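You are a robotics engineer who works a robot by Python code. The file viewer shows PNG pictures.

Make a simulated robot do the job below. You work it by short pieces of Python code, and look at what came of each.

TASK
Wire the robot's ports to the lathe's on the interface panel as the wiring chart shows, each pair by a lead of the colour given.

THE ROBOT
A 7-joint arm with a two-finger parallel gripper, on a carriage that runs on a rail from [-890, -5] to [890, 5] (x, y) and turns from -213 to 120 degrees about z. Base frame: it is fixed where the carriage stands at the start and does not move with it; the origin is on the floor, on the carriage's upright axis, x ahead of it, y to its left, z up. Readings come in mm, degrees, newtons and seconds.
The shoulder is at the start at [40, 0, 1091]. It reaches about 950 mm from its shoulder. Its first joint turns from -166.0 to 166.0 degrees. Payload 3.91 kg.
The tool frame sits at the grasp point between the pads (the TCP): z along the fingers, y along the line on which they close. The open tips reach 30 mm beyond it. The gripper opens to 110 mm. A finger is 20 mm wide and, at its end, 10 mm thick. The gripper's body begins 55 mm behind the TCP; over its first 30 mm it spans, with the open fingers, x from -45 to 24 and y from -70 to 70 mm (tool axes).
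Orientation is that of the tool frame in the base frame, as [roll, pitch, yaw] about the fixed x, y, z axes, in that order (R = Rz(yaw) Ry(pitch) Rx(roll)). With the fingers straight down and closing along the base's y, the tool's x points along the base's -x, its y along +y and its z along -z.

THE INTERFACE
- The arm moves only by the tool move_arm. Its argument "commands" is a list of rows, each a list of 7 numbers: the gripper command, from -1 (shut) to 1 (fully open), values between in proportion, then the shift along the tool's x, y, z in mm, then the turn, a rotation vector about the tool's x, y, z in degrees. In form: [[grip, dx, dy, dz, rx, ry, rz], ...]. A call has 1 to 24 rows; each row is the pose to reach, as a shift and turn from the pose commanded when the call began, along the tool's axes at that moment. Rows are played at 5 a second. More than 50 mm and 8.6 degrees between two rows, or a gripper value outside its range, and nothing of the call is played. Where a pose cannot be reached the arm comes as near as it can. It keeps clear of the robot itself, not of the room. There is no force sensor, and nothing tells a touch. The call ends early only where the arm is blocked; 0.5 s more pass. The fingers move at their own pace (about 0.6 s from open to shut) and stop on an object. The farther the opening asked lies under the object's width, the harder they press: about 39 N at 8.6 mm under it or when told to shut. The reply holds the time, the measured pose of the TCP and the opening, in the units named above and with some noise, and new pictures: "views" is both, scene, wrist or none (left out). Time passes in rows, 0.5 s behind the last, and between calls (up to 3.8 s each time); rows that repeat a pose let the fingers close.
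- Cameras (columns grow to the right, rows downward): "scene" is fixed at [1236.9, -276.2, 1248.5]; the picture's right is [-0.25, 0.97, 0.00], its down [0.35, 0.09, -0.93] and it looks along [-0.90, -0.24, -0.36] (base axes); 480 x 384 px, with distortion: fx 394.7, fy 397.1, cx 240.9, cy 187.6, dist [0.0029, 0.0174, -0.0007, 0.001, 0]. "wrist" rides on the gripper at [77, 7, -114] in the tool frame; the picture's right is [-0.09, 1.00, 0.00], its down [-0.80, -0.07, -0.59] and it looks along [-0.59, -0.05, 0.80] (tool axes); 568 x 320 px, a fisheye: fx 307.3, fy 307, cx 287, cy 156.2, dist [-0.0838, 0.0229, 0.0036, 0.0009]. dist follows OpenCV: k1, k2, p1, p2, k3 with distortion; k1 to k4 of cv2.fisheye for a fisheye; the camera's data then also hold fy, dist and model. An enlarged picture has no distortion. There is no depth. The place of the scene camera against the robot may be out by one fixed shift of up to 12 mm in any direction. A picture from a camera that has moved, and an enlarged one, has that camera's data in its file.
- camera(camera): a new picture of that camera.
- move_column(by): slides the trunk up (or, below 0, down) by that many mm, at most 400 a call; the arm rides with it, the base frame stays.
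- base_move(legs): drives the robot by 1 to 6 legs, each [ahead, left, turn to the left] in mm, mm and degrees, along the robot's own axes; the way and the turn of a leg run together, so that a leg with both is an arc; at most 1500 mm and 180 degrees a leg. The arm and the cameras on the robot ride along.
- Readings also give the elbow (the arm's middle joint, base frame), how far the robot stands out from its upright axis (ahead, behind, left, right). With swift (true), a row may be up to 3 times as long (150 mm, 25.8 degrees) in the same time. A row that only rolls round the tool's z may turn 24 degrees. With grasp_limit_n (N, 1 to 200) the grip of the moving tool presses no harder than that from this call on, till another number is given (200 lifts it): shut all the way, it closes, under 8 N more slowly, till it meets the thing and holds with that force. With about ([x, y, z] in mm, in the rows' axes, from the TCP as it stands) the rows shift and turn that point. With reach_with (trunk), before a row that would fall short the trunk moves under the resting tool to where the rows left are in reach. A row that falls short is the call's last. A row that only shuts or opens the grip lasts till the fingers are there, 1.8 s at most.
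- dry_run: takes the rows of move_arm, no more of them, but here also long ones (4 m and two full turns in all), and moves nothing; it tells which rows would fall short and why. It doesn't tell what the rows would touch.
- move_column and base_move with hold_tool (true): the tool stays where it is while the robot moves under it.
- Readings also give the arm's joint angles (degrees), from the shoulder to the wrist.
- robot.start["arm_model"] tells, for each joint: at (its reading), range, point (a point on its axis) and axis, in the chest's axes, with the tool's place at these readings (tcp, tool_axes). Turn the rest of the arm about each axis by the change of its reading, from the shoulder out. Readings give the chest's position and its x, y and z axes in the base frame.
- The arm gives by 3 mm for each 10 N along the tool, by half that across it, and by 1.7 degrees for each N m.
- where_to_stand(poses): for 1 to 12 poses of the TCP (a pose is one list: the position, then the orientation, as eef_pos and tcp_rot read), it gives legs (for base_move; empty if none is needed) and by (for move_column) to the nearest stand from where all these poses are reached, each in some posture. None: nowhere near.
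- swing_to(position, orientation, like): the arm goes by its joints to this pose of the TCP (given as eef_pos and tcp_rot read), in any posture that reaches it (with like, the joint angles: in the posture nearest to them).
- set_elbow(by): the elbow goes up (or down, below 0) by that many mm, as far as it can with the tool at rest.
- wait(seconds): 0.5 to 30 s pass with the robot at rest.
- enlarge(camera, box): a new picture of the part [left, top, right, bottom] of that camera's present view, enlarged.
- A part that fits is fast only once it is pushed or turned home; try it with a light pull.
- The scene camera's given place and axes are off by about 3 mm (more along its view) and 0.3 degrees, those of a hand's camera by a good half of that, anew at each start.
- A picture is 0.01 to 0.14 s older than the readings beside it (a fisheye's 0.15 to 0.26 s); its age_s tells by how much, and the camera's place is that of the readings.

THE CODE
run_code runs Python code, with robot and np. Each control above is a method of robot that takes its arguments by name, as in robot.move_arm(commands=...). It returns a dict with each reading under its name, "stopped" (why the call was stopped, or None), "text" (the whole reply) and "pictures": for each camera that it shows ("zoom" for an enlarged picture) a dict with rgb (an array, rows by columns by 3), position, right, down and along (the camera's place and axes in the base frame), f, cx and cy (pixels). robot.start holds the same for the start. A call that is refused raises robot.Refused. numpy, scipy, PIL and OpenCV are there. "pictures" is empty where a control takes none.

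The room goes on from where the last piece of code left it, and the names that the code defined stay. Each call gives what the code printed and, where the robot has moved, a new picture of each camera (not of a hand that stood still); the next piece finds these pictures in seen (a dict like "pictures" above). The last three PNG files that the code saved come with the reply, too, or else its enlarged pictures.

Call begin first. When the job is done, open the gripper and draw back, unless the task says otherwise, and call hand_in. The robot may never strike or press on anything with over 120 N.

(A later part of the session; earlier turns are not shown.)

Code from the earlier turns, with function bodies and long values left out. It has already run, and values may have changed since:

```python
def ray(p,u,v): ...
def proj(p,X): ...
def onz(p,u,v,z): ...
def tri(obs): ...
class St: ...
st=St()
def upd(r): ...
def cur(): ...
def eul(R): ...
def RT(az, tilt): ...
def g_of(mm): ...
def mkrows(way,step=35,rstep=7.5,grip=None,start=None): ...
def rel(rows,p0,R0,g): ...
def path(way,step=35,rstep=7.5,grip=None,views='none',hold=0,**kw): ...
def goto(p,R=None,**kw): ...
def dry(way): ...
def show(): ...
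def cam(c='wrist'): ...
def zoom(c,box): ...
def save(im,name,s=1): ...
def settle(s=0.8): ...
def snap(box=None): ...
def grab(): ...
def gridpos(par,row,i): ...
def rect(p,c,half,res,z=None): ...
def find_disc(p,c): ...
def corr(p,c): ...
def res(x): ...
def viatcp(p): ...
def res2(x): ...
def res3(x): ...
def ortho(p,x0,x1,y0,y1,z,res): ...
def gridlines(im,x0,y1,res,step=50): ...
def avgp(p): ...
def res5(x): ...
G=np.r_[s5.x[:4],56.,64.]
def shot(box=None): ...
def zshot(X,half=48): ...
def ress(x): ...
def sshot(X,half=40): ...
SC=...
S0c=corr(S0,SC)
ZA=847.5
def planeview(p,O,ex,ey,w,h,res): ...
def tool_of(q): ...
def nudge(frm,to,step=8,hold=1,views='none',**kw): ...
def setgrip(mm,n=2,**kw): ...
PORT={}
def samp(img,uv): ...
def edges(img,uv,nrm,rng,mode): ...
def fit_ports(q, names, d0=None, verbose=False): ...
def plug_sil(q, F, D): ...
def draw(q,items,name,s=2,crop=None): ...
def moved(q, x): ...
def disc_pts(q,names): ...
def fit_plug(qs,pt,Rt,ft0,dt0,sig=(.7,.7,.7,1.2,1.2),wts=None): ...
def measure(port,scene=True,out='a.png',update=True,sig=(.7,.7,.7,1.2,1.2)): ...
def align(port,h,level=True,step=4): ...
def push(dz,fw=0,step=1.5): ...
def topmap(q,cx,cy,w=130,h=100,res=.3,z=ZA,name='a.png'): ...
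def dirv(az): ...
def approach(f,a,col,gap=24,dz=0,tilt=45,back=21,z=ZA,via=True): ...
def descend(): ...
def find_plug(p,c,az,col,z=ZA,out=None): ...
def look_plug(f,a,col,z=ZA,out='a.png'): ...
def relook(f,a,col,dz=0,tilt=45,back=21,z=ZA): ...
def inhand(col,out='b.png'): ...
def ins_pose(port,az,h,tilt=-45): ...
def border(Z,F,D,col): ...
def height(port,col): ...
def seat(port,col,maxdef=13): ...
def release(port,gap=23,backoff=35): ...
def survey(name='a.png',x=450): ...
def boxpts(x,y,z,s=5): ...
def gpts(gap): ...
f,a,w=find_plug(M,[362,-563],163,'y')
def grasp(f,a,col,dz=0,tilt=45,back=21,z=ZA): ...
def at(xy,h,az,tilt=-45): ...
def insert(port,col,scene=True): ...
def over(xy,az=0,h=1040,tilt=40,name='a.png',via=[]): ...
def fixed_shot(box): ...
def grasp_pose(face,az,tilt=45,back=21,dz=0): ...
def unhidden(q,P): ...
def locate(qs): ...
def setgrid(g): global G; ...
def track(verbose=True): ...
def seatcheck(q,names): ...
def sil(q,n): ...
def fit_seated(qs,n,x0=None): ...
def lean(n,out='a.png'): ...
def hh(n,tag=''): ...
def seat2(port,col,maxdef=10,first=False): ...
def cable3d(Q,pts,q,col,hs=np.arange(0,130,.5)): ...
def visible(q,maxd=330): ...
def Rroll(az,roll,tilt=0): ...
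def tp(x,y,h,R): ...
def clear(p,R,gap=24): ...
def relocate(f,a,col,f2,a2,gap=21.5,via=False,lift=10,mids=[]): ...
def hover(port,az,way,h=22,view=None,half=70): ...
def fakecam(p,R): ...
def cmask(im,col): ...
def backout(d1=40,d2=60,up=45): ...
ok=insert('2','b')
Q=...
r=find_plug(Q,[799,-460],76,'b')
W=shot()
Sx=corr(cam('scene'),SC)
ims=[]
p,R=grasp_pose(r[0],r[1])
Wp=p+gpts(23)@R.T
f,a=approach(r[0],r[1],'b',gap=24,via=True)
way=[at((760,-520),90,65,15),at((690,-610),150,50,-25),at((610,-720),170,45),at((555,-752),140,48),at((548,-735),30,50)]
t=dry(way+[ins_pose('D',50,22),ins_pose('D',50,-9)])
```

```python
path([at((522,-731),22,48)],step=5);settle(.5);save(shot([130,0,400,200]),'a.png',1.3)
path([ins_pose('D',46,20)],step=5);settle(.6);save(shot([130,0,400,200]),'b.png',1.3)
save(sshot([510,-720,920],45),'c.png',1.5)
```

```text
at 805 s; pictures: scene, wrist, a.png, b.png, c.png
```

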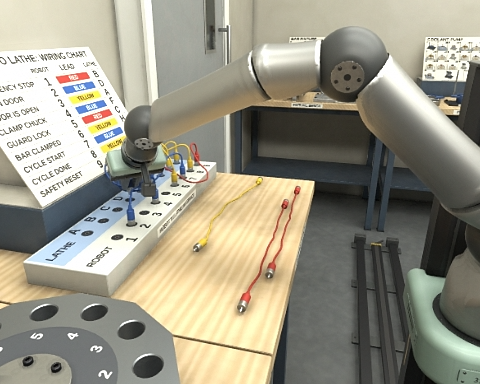

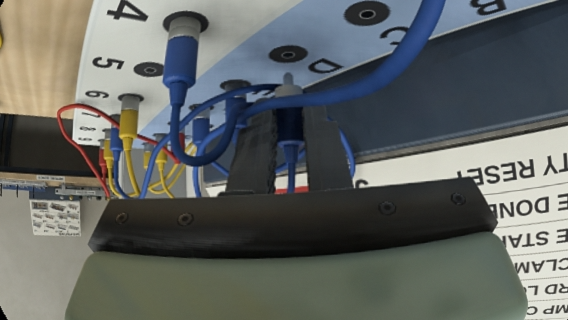

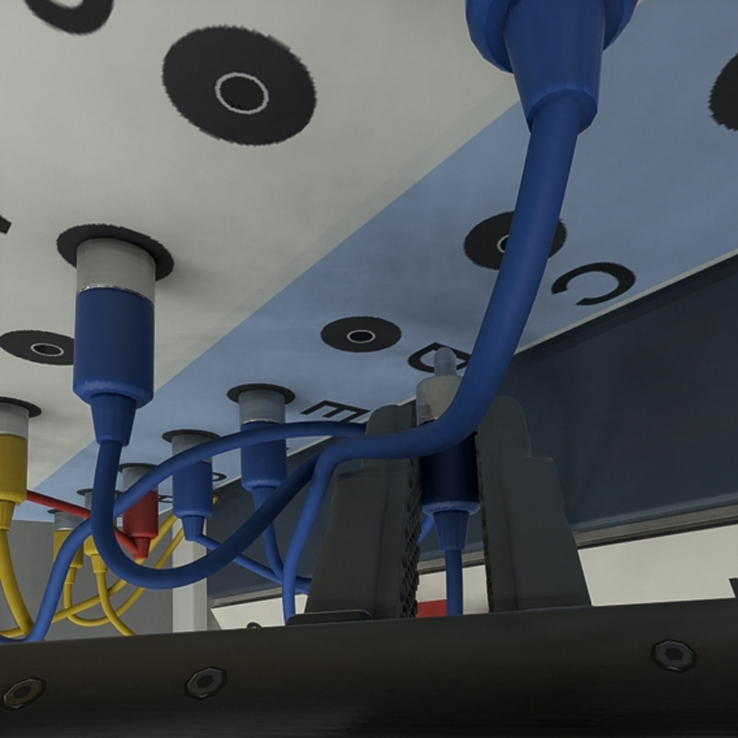

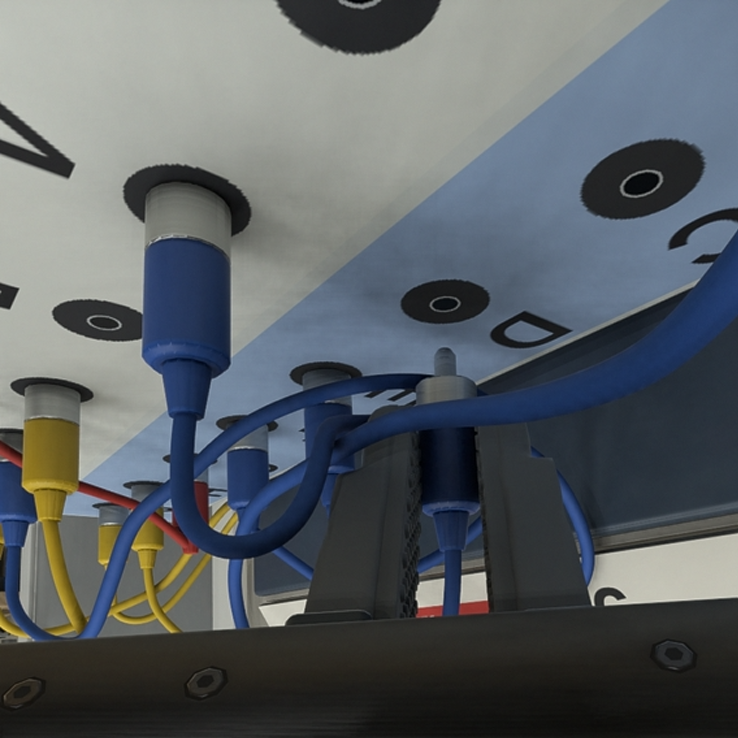

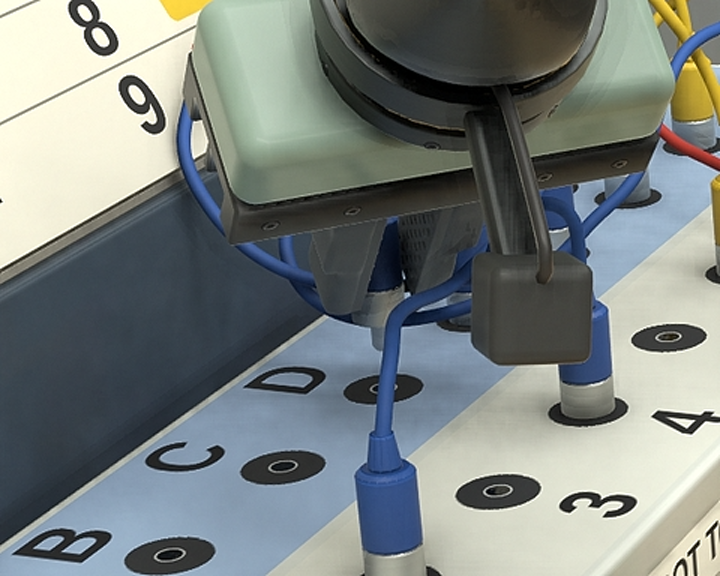

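```python
way=[at((535,-733),22,35),at((572,-731),20,12)]
print(dry(way+[ins_pose('D',12,13),ins_pose('D',12,-9)]),[clear(*w) for w in way],clear(*ins_pose('D',12,0)))
path(way,step=5,rstep=3);settle(1.5)
save(shot([130,0,440,200]),'b.png',1.3);save(sshot([520,-720,920],55),'c.png',1.5)
```

```text
every row is in reach [{'panel': 28.6, 'stand': 54.2, 'plugs': {}}, {'panel': 26.6, 'stand': 39.0, 'plugs': {}}] {'panel': 6.6, 'stand': 37.5, 'plugs': {}}
at 810 s; pictures: scene, wrist, b.png, c.png
```

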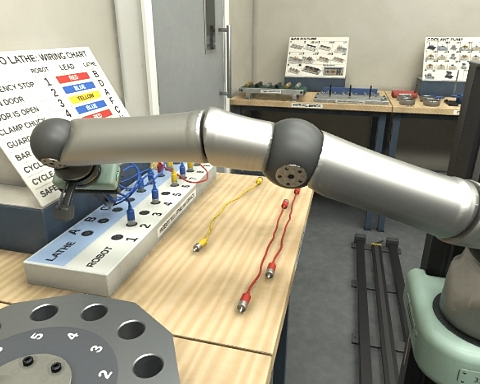

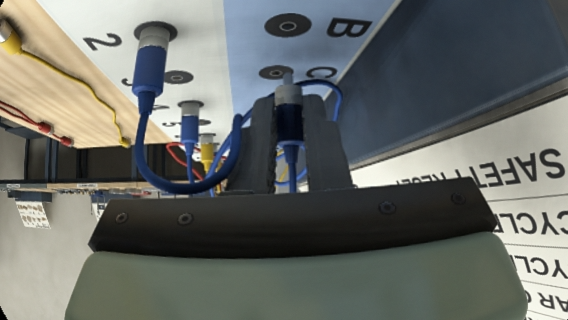

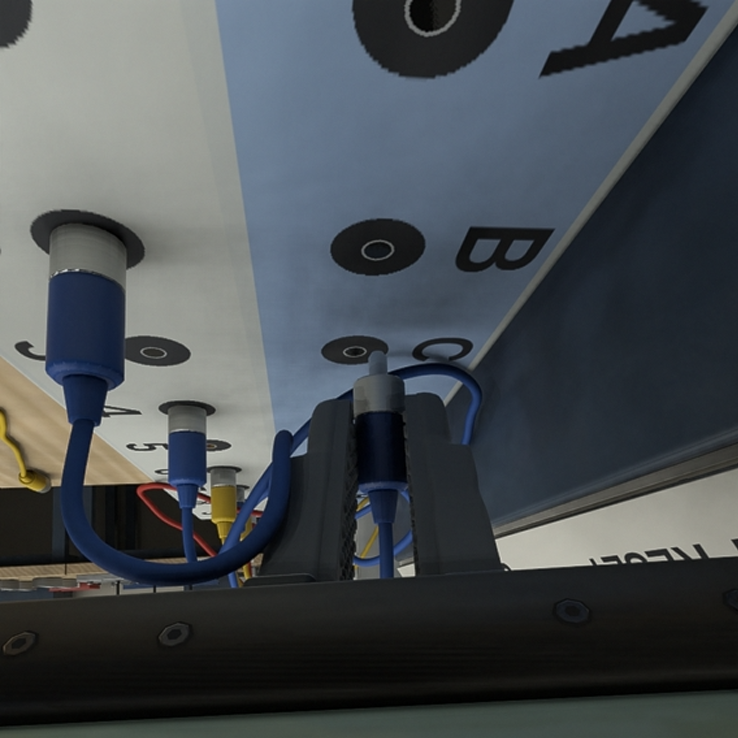

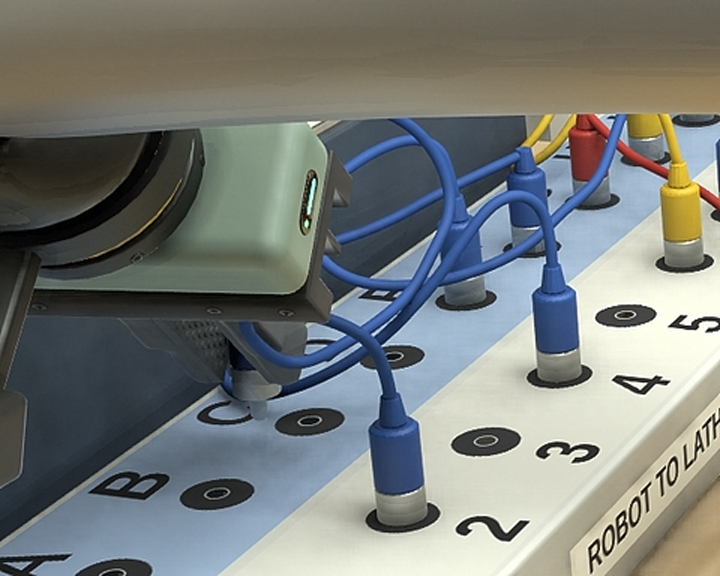

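```python
print(st.r['elbow'])
path([at((580,-715),70,25),at((590,-670),140,60,-30),at((560,-640),150,85,-10)],step=8,rstep=4);settle(1.5);show()
Q=shot([130,0,440,200]);save(Q,'b.png',1.6);q=sshot([520,-720,920],55);save(q,'c.png',1.6)
```

```text
[695.3, -333.7, 1083.5]
t 818.1 pos [560.1, -641.9, 1075.5] rot [179.9, 9.9, 84.8] gap 13.1 q [92.4, 35.6, 0.7, 52.4, -0.9, 82.1, 3.3] base [543.8, 2.5, -0.1] trunk [-386.0, 204.0]
at 818 s; pictures: scene, wrist, b.png, c.png
```

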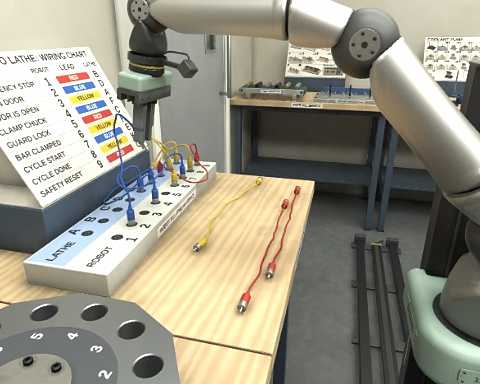

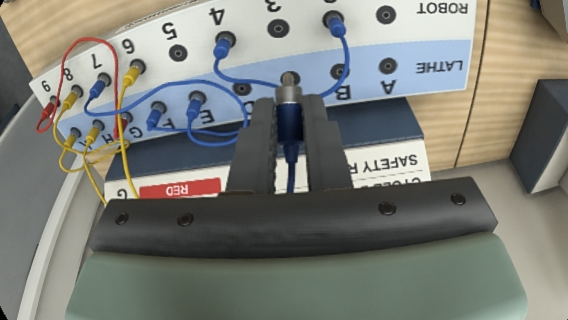

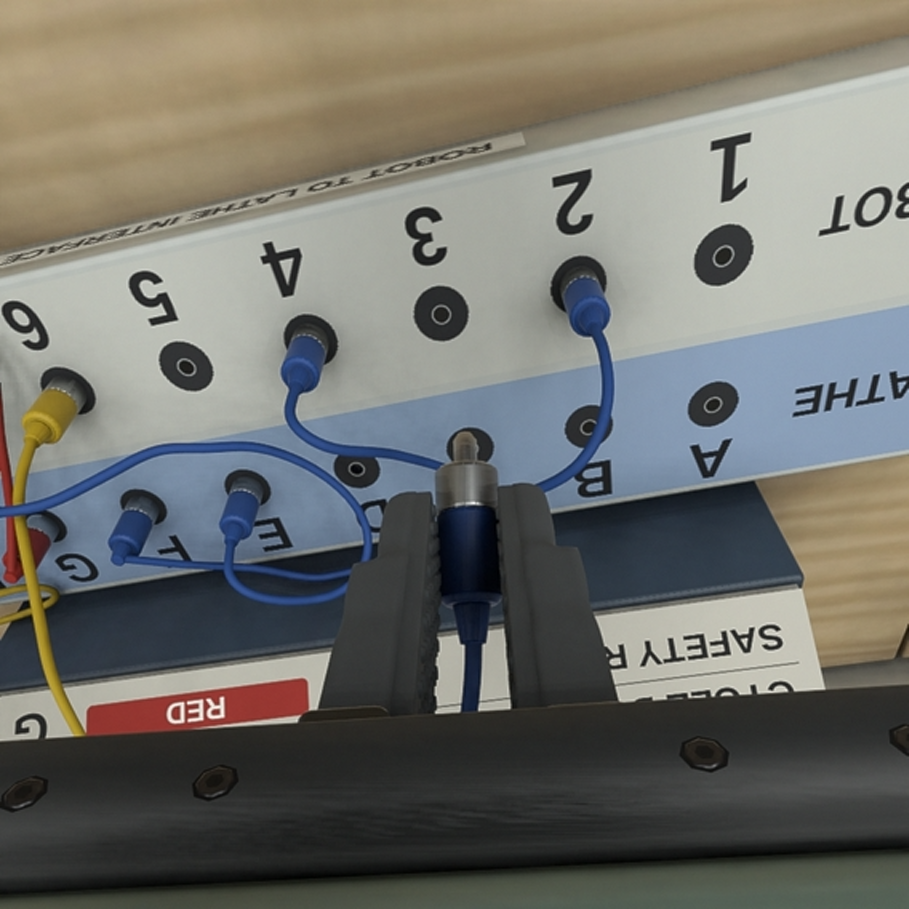

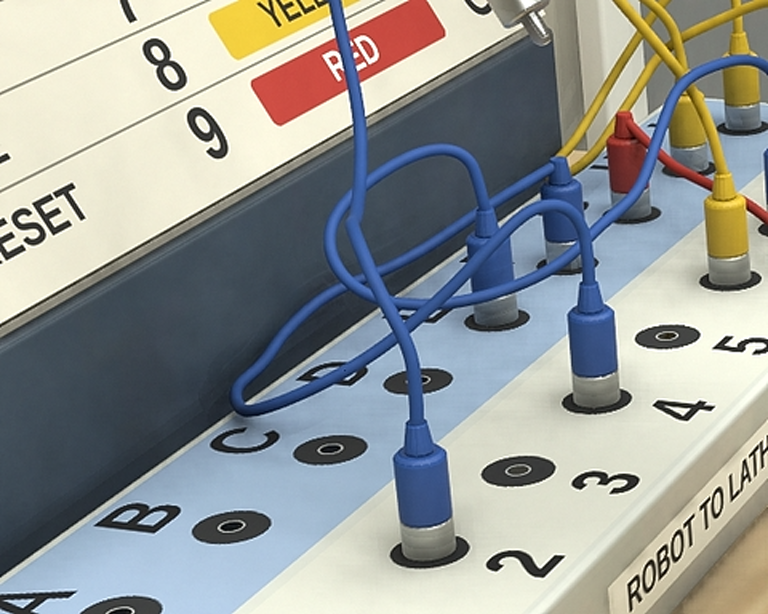

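```python
W=shot();x,info,E=locate([W]);print(x[:6],info);Q=moved(Q,x)
print('4-leg');cable3d(Q,[(u/1.6,v/1.6) for u,v in[(291,410),(310,440),(345,451),(385,453),(420,460)]],q,'b')
print('E-loop');cable3d(Q,[(u/1.6,v/1.6) for u,v in[(200,447),(270,453),(320,474),(350,500),(366,535),(355,580),(300,603)]],q,'b')
print(PORT['D'],PORT['C'])
```

```text
[-0.11 -0.42  0.32 -0.15  0.03 -0.02] {'n': 614, 'of': 614, 'rms': 0.16}
4-leg
(181.875, 256.25) [[484.0, -679.0, 28.0], [491.0, -668.0, 50.0], [497.0, -661.0, 66.0], [503.0, -651.0, 85.0]]
(193.75, 275.0) [[479.0, -707.0, 4.0], [491.0, -687.0, 40.0], [498.0, -675.0, 62.0], [502.0, -668.0, 74.0]]
(215.625, 281.875) [[495.0, -711.0, 14.0], [500.0, -700.0, 31.0], [506.0, -689.0, 50.0], [515.0, -671.0, 81.0]]
(240.625, 283.125) [[512.0, -719.0, 7.0], [515.0, -709.0, 24.0], [520.0, -696.0, 45.0], [525.0, -682.0, 68.0]]
(262.5, 287.5) [[526.0, -728.0, 3.0], [531.0, -710.0, 32.0], [539.0, -678.0, 83.0], [543.0, -664.0, 105.0]]
E-loop
(125.0, 279.375) [[426.0, -703.0, 2.0], [430.0, -699.0, 10.0], [443.0, -686.0, 34.0], [451.0, -677.0, 50.0]]
(168.75, 283.125) [[468.0, -697.0, 28.0], [474.0, -689.0, 42.0], [480.0, -680.0, 57.0]]
(200.0, 296.25) [[478.0, -724.0, 7.0], [488.0, -706.0, 37.0], [493.0, -697.0, 50.0], [501.0, -683.0, 73.0]]
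(218.75, 312.5) [[489.0, -738.0, 12.0], [500.0, -714.0, 46.0], [508.0, -697.0, 72.0], [513.0, -684.0, 90.0]]
(228.75, 334.375) [[499.0, -739.0, 40.0], [507.0, -719.0, 66.0], [509.0, -714.0, 72.0], [514.0, -701.0, 90.0]]
(221.875, 362.5) [[473.0, -798.0, 2.0], [479.0, -784.0, 18.0], [485.0, -769.0, 36.0], [489.0, -758.0, 48.0]]
(187.5, 376.875) [[445.0, -795.0, 18.0], [451.0, -782.0, 32.0], [459.0, -767.0, 48.0], [465.0, -757.0, 60.0]]
[ 493.91 -728.42  885.15] [ 549.9  -727.47  885.15]
at 818 s; pictures: none, as the robot has not moved
```

```python
way=[at((545,-690),140,50,-35),at((515,-729),110,14),at((514,-729),20,14)]
print(dry(way+[ins_pose('D',14,13),ins_pose('D',14,-9)]),[clear(*w) for w in way])
path(way,step=8,rstep=4);settle(.6);show();print(st.r['elbow'])
m=measure('D',sig=(.7,.7,.7,1.,1.5),scene=False)
save(shot([130,0,440,200]),'b.png',1.3);save(sshot([510,-720,920],45),'c.png',1.5)
```

```text
every row is in reach [{'panel': 147.9, 'stand': 128.7, 'plugs': {}}, {'panel': 116.6, 'stand': 73.5, 'plugs': {}}, {'panel': 26.6, 'stand': 43.8, 'plugs': {}}]
t 826.2 pos [533.5, -723.4, 940.9] rot [-179.8, 45.1, 13.9] gap 13.1 q [72.2, 58.6, -27.9, 45.2, -21.8, 72.2, 85.7] base [543.8, 2.5, -0.1] trunk [-386.0, 204.0]
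[671.4, -325.9, 1112.6]
D camfix [-0.64  0.36 -1.18  0.13  0.19 -0.01] {'n': 358, 'of': 361, 'rms': 0.26} inhand d [-0.14 -0.14  0.09  0.11  0.51] | tip [17.73 -0.36 10.32] face h 20.1 lean [ 0.52 -1.57]
at 826 s; pictures: scene, wrist, a.png, b.png, c.png
```

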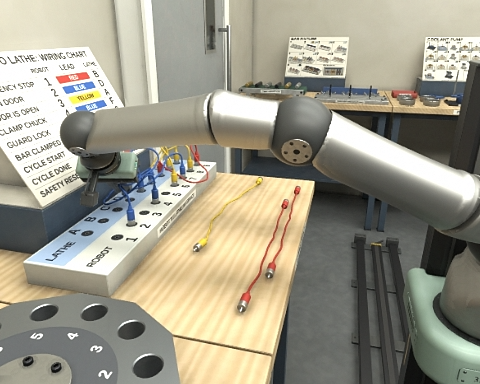

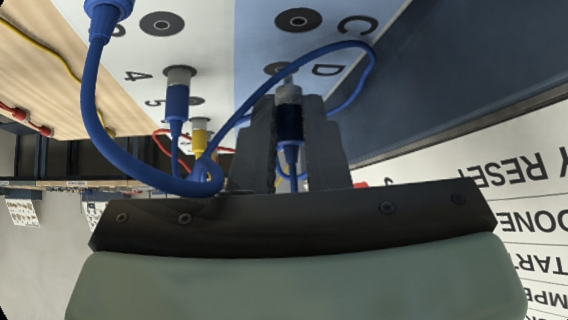

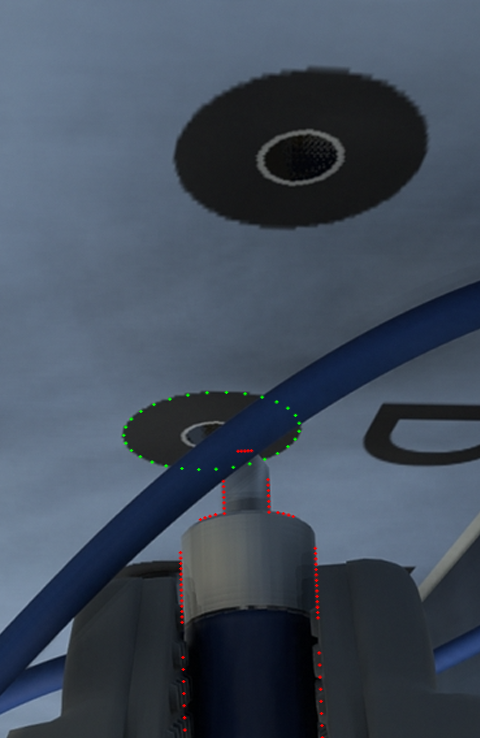

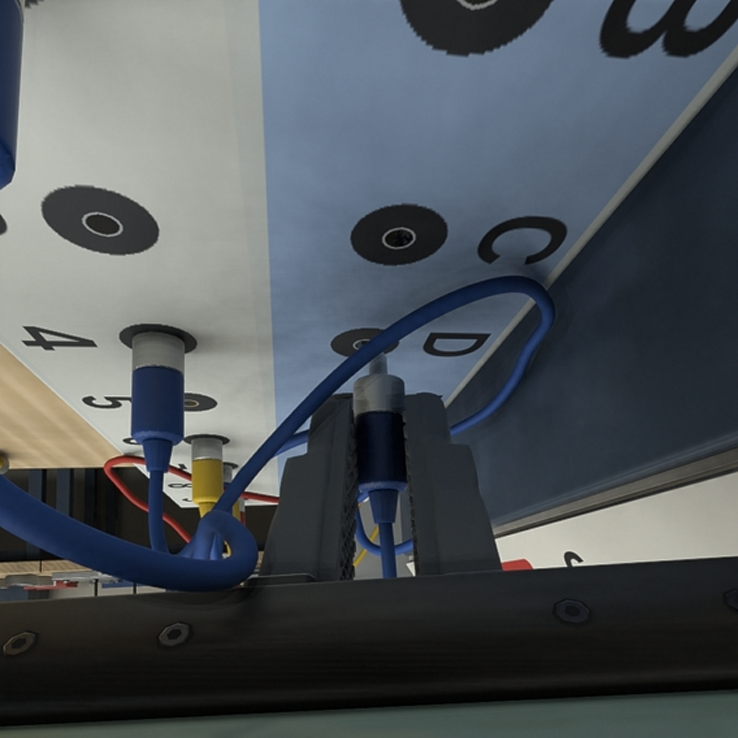

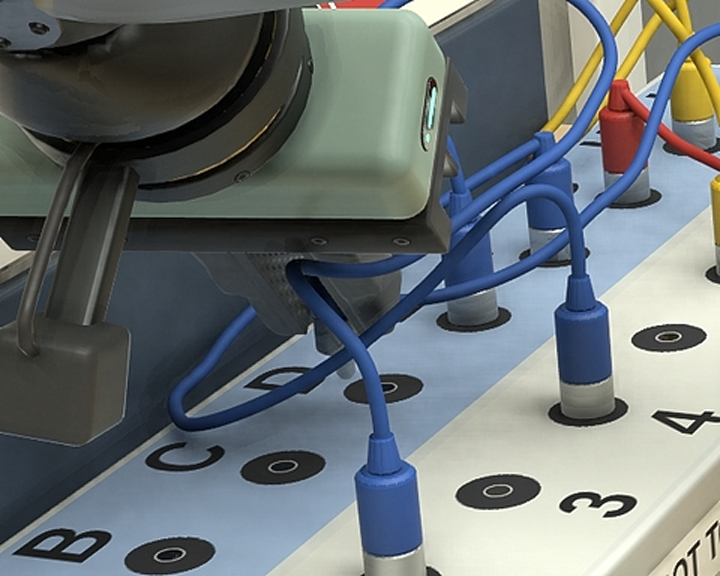

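```python
m=st.m;nudge((m['pt'],m['Rt']),(m['pt']-[0,0,7],m['Rt']),step=3);settle(.5)
m=measure('D',scene=False,update=False,out=None);align('D',13,step=3)
m=measure('D',update=False,out='a.png');save(shot([170,0,400,170]),'b.png',1.3);save(sshot([500,-725,910],32),'c.png',1.6)
```

```text
D camfix [-1.02 -0.12 -1.03  0.08  0.22  0.02] {'n': 358, 'of': 371, 'rms': 0.24} inhand d [-0.2   0.08  0.08  0.11  0.59] | tip [18.37 -0.37  3.79] face h 13.6 lean [ 0.73 -2.11]
D camfix [-0.26  1.47 -0.81  0.07  0.18  0.02] {'n': 318, 'of': 319, 'rms': 0.23} inhand d [0.17 0.11 0.08 0.06 0.33] | tip [-1.16  0.71  2.58] face h 12.4 lean [-0.28  0.09]
at 830 s; pictures: scene, wrist, a.png, b.png, c.png
```

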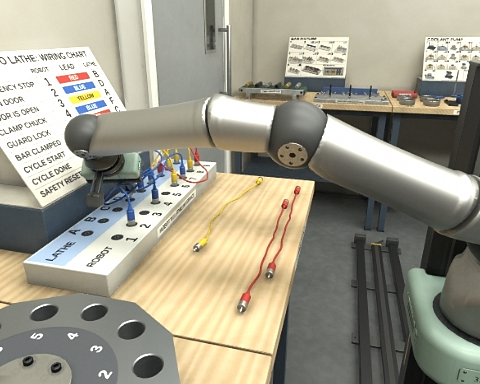

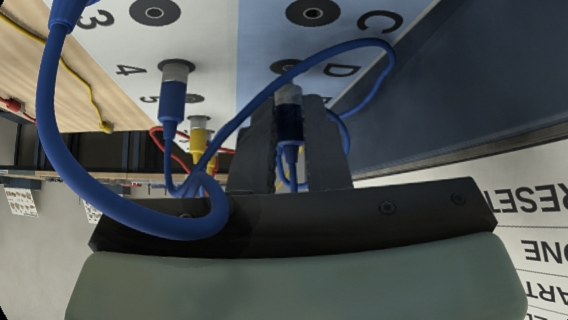

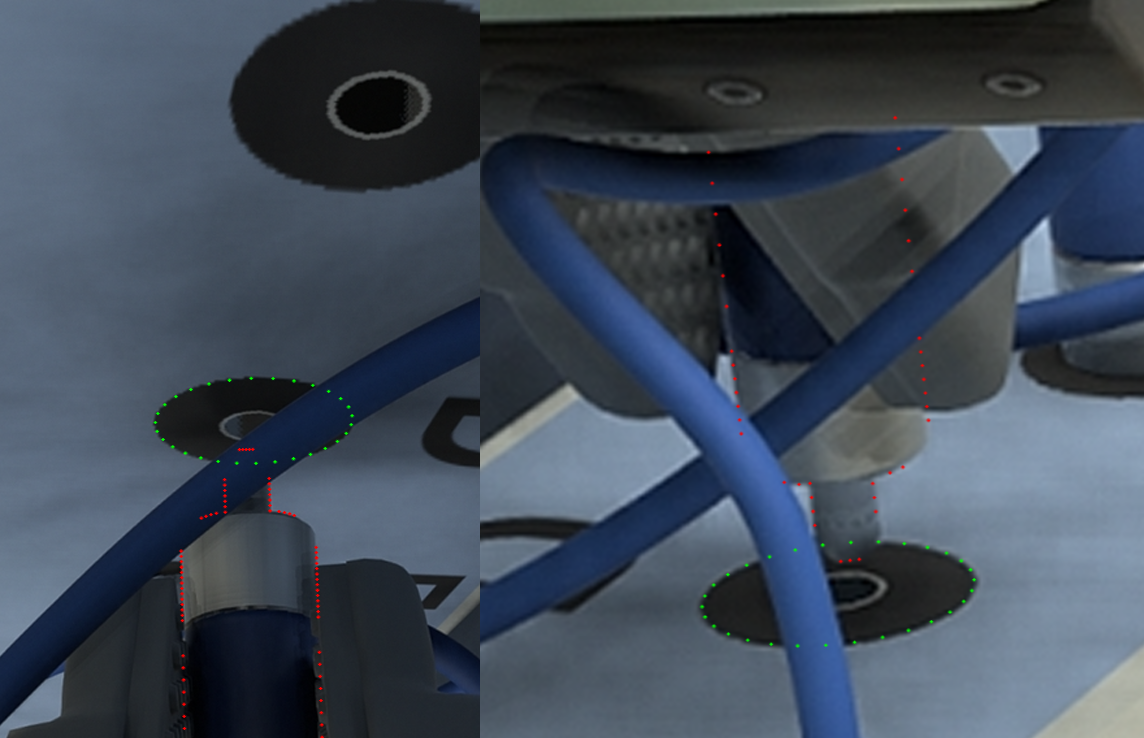

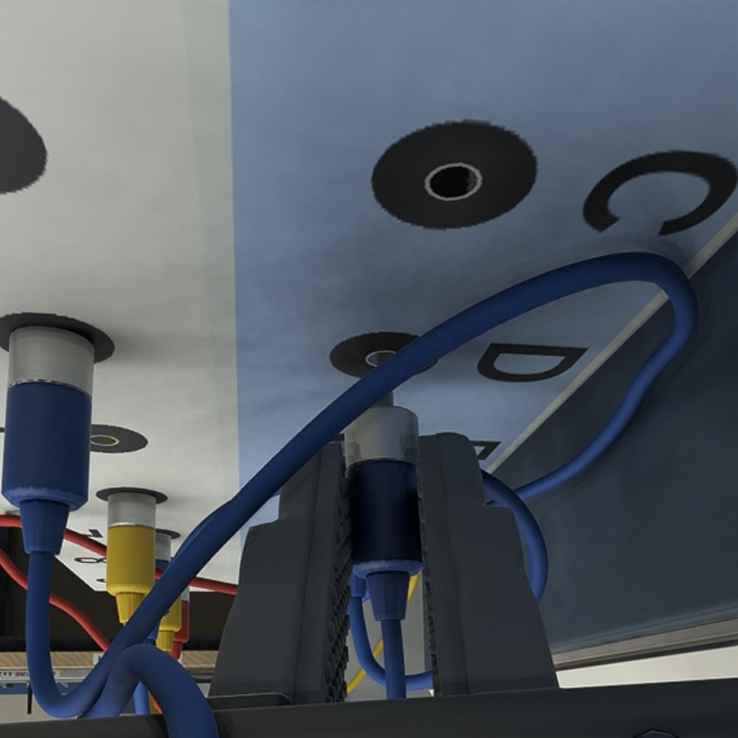

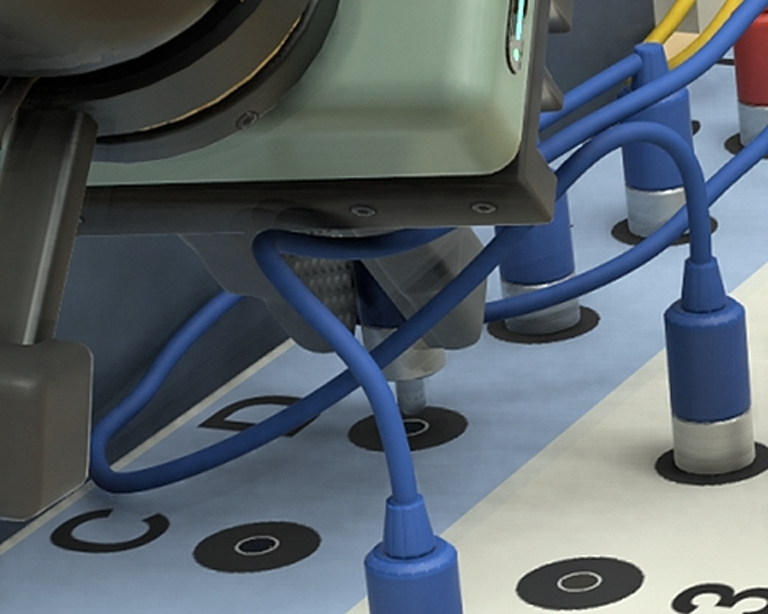

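```python
for i in range(3):
    F=st.m['pt']+st.m['Rt']@st.ft-PORT['D'];print(F)
    if np.hypot(*F[:2])<.6: break
    align('D',12.5,level=False);m=measure('D',update=False,out='b.png')
ok=seat('D','b');print(ok)
save(sshot([500,-725,910],32),'c.png',1.6)
```

```text
[-1.3   0.76 12.47]
D camfix [-0.7   0.17 -0.98  0.04  0.18 -0.02] {'n': 346, 'of': 355, 'rms': 0.26} inhand d [-0.04  0.06  0.04 -0.17 -0.25] | tip [ 0.01 -0.11  2.73] face h 12.5 lean [-0.62  0.6 ]
[ 0.15 -0.14 12.57]
 cmd 5.5 hand [-0.35 -0.23  7.11] slip 0.00 plug h 7.11
 cmd 2.5 hand [-0.39 -0.24  6.09] slip 0.00 plug h 6.09
 cmd -0.5 hand [-0.33 -0.23  4.99] slip 0.05 plug h 5.04
 cmd -3.5 hand [-0.42 -0.25  1.36] slip 0.05 plug h 1.41
 cmd -6.5 hand [-0.42 -0.16  0.01] slip 0.05 plug h 0.06
 cmd -8.5 hand [-0.44 -0.16 -0.  ] slip 0.05 plug h 0.05
 light pull: plug h 0.04
panel moved now [0.01 0.02] -0.01 deg | total [-4.03  7.98] 1.52 deg n 860 of 861
True
at 845 s; pictures: scene, wrist, b.png, c.png
```

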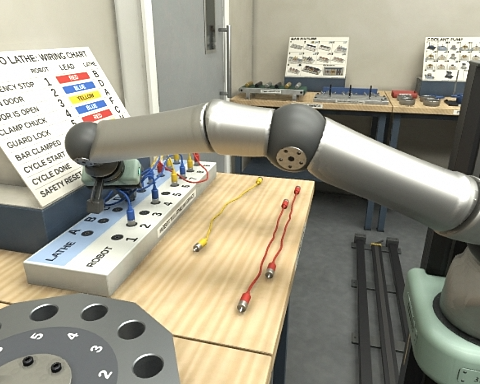

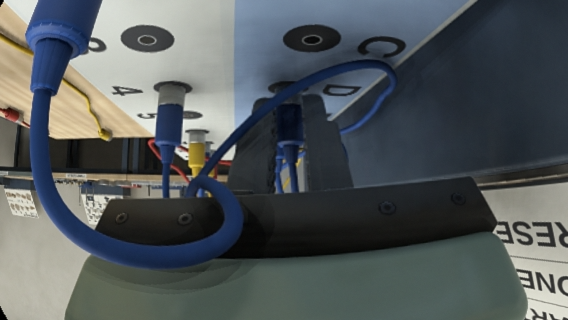

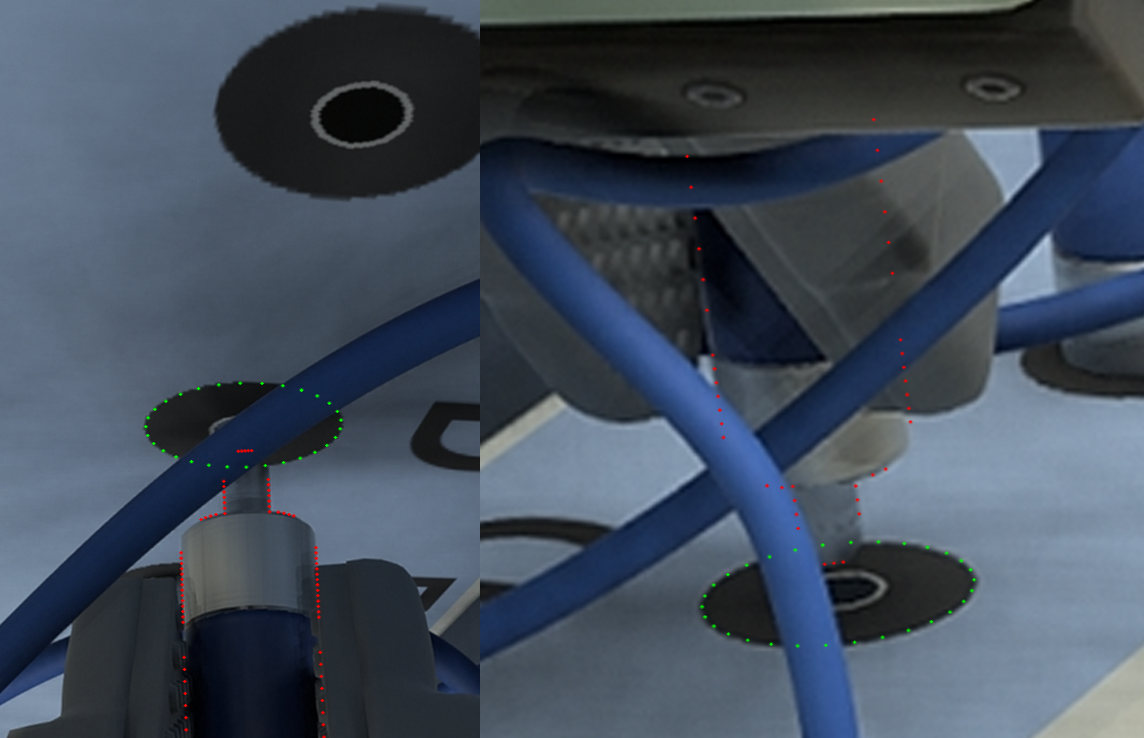

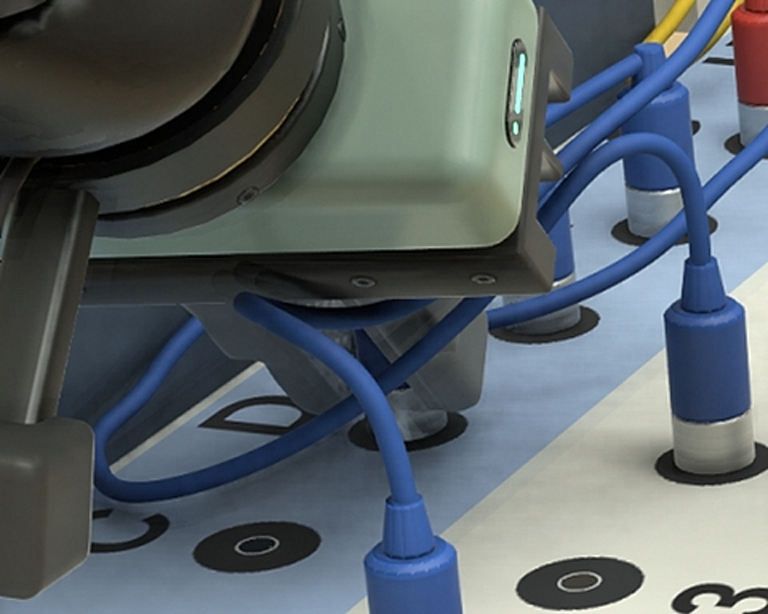

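```python
setgrip(22,n=3)
p,R=cur()
print(p,R)
goto(p-R[:,2]*30+np.array([0,0,3]),R,step=8)
show()
```

```text
[ 517.1 -724.8  920.9] [[ 0.68  0.24 -0.69]
 [ 0.19 -0.97 -0.14]
 [-0.71 -0.04 -0.71]]
t 847.4 pos [538.8, -721.2, 943.0] rot [-176.8, 45.0, 16.0] gap 22.4 q [72.2, 59.5, -28.2, 43.0, -21.3, 75.1, 83.8] base [543.8, 2.5, -0.1] trunk [-386.0, 204.0]
at 847 s; pictures: scene, wrist
```

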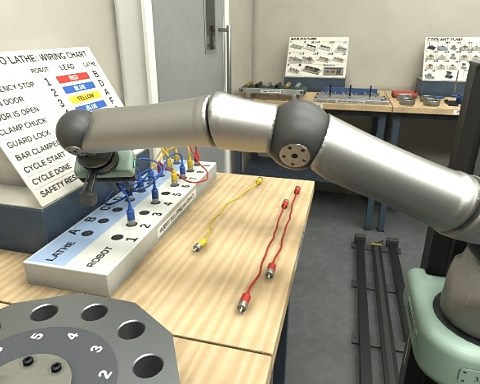

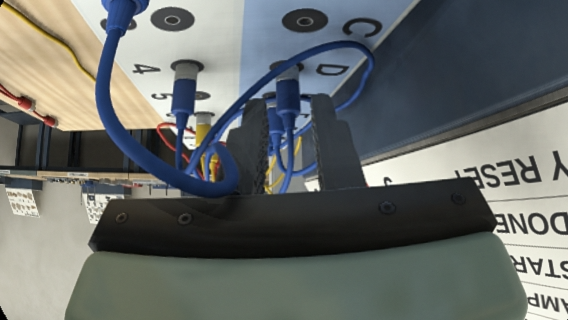

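```python
a=robot.enlarge(camera='wrist',box=[80,0,400,240])
b=robot.enlarge(camera='scene',box=[60,120,220,250])
```

```text
at 847 s; pictures: 1516_zoom.png, 1517_zoom.png
```

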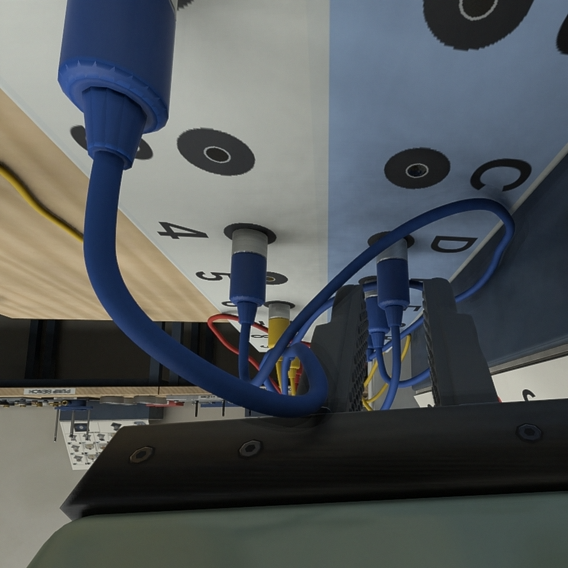

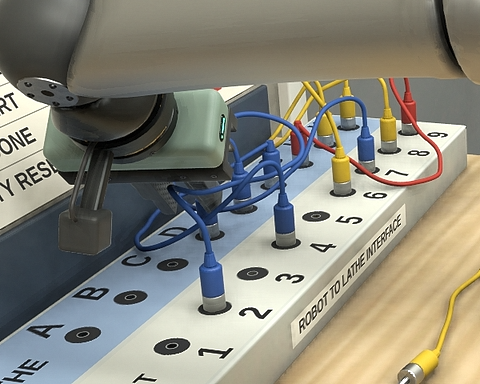

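```python
p,R=cur()
goto(p-R[:,2]*8+np.array([0,0,35]),R,step=8);settle(.5)
show()
```

```text
t 849.4 pos [543.9, -719.1, 983.9] rot [-176.8, 45.0, 16.0] gap 22.4 q [72.8, 58.7, -28.3, 37.5, -20.9, 80.2, 80.8] base [543.8, 2.5, -0.1] trunk [-386.0, 204.0]
at 849 s; pictures: scene, wrist
```

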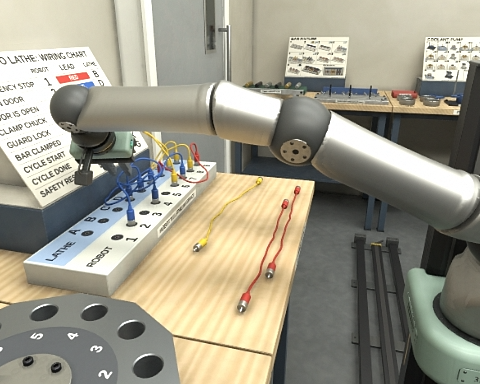

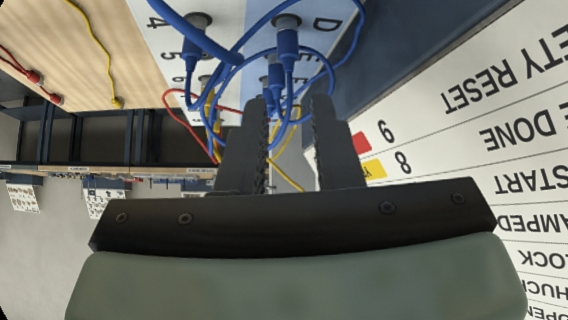

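```python
p,R=cur()
goto(p+np.array([0,20,60]),R,step=12);settle(.4)
w=[(np.array([520,-620,1060]),RT(60,0)),(np.array([530,-640,1040]),RT(90,35))]
print(dry(w))
show()
save(sshot(PORT['3']+[0,-20,30],55),'c.png',1.5)
```

```text
Traceback (most recent call last):
  File "code114", line 2, in <module>
    goto(p+np.array([0,20,60]),R,step=12);settle(.4)
                                          ~~~~~~^^^^
  File "code6", line 2, in settle
    def settle(s=0.8): return upd(robot.wait(seconds=s))
                                  ~~~~~~~~~~^^^^^^^^^^^
Refused: 0.4 is not a number from 0.5 to 30
at 851 s; pictures: scene, wrist
```

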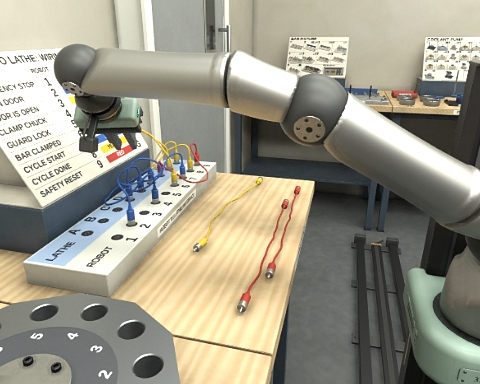

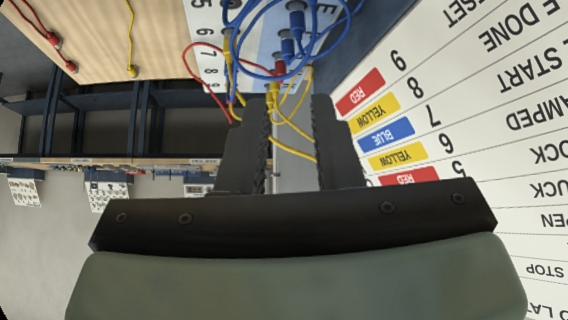

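```python
w=[(np.array([520,-680,1050]),RT(10,0)),(np.array([490,-690,1030]),RT(5,45))]
print(dry(w))
```

```text
would fall short: row 1, 2 (row 1: the arm is stretched; short by 10.0 mm and 15.0 degrees; no clear posture reaches the last pose from here; it does with the tool turned by [-21.0, -2.0, -21.0] degrees about the base axes; with reach_with the robot looks for a place from which the rows are in reach)
at 851 s; pictures: scene, wrist
```

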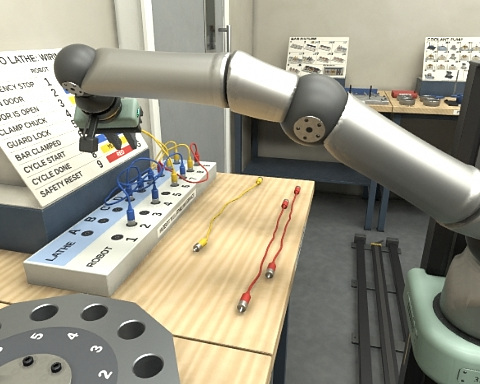

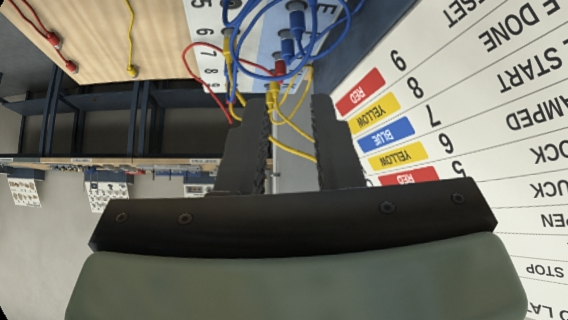

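```python
upd(robot.move_column(by=150));show()
for az in (5,-20,-40):
  for y in (-680,-650):
    w=[(np.array([520,-640,1090]),RT(10,0)),(np.array([500,y,1030]),RT(az,35))]
    print(az,y,dry(w)[:150])
```

```text
t 853.5 pos [544.4, -698.9, 1192.6] rot [-176.8, 45.1, 16.0] gap 22.4 q [72.1, 53.4, -28.0, 38.3, -22.3, 83.7, 78.1] base [543.8, 2.5, -0.1] trunk [-536.0, 54.0]
5 -680 every row is in reach
5 -650 every row is in reach
-20 -680 every row is in reach
-20 -650 every row is in reach
-40 -680 every row is in reach
-40 -650 every row is in reach
at 854 s; pictures: scene, wrist
```

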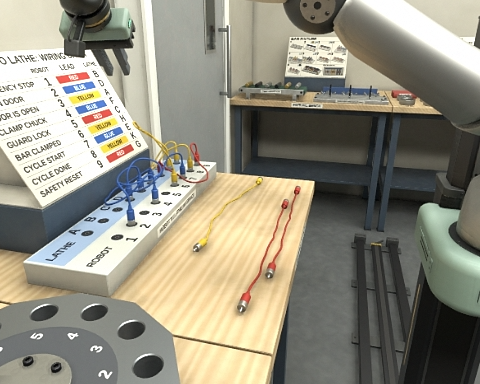

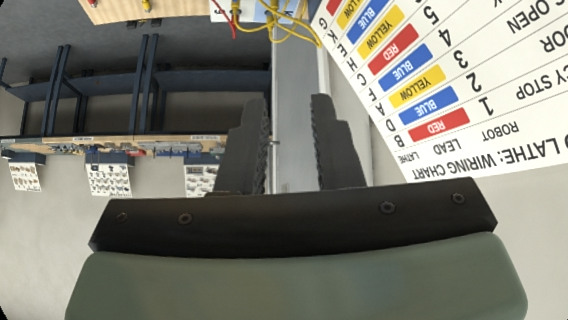

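```python
path([(np.array([520,-640,1120]),RT(10,0)),(np.array([480,-685,1045]),RT(0,45))],grip=g_of(110));settle(.6)
Q=shot([180,0,400,200]);topmap(Q,530,-700,z=G[2],name='a.png');show()
save(Q['rgb'],'b.png',1.5)
q=sshot(PORT['3']+[0,-20,30],55);save(q,'c.png',1.5)
track()
```

```text
t 857.5 pos [480.1, -685.5, 1047.0] rot [180.0, -44.9, 0.4] gap 109.9 q [110.8, 70.7, 4.6, 23.9, 38.3, 100.2, 72.9] base [543.8, 2.5, -0.1] trunk [-536.0, 54.0]
panel moved now [-0.   -0.01] 0.00 deg | total [-4.03  7.97] 1.53 deg n 843 of 843
at 858 s; pictures: scene, wrist, a.png, b.png, c.png
```

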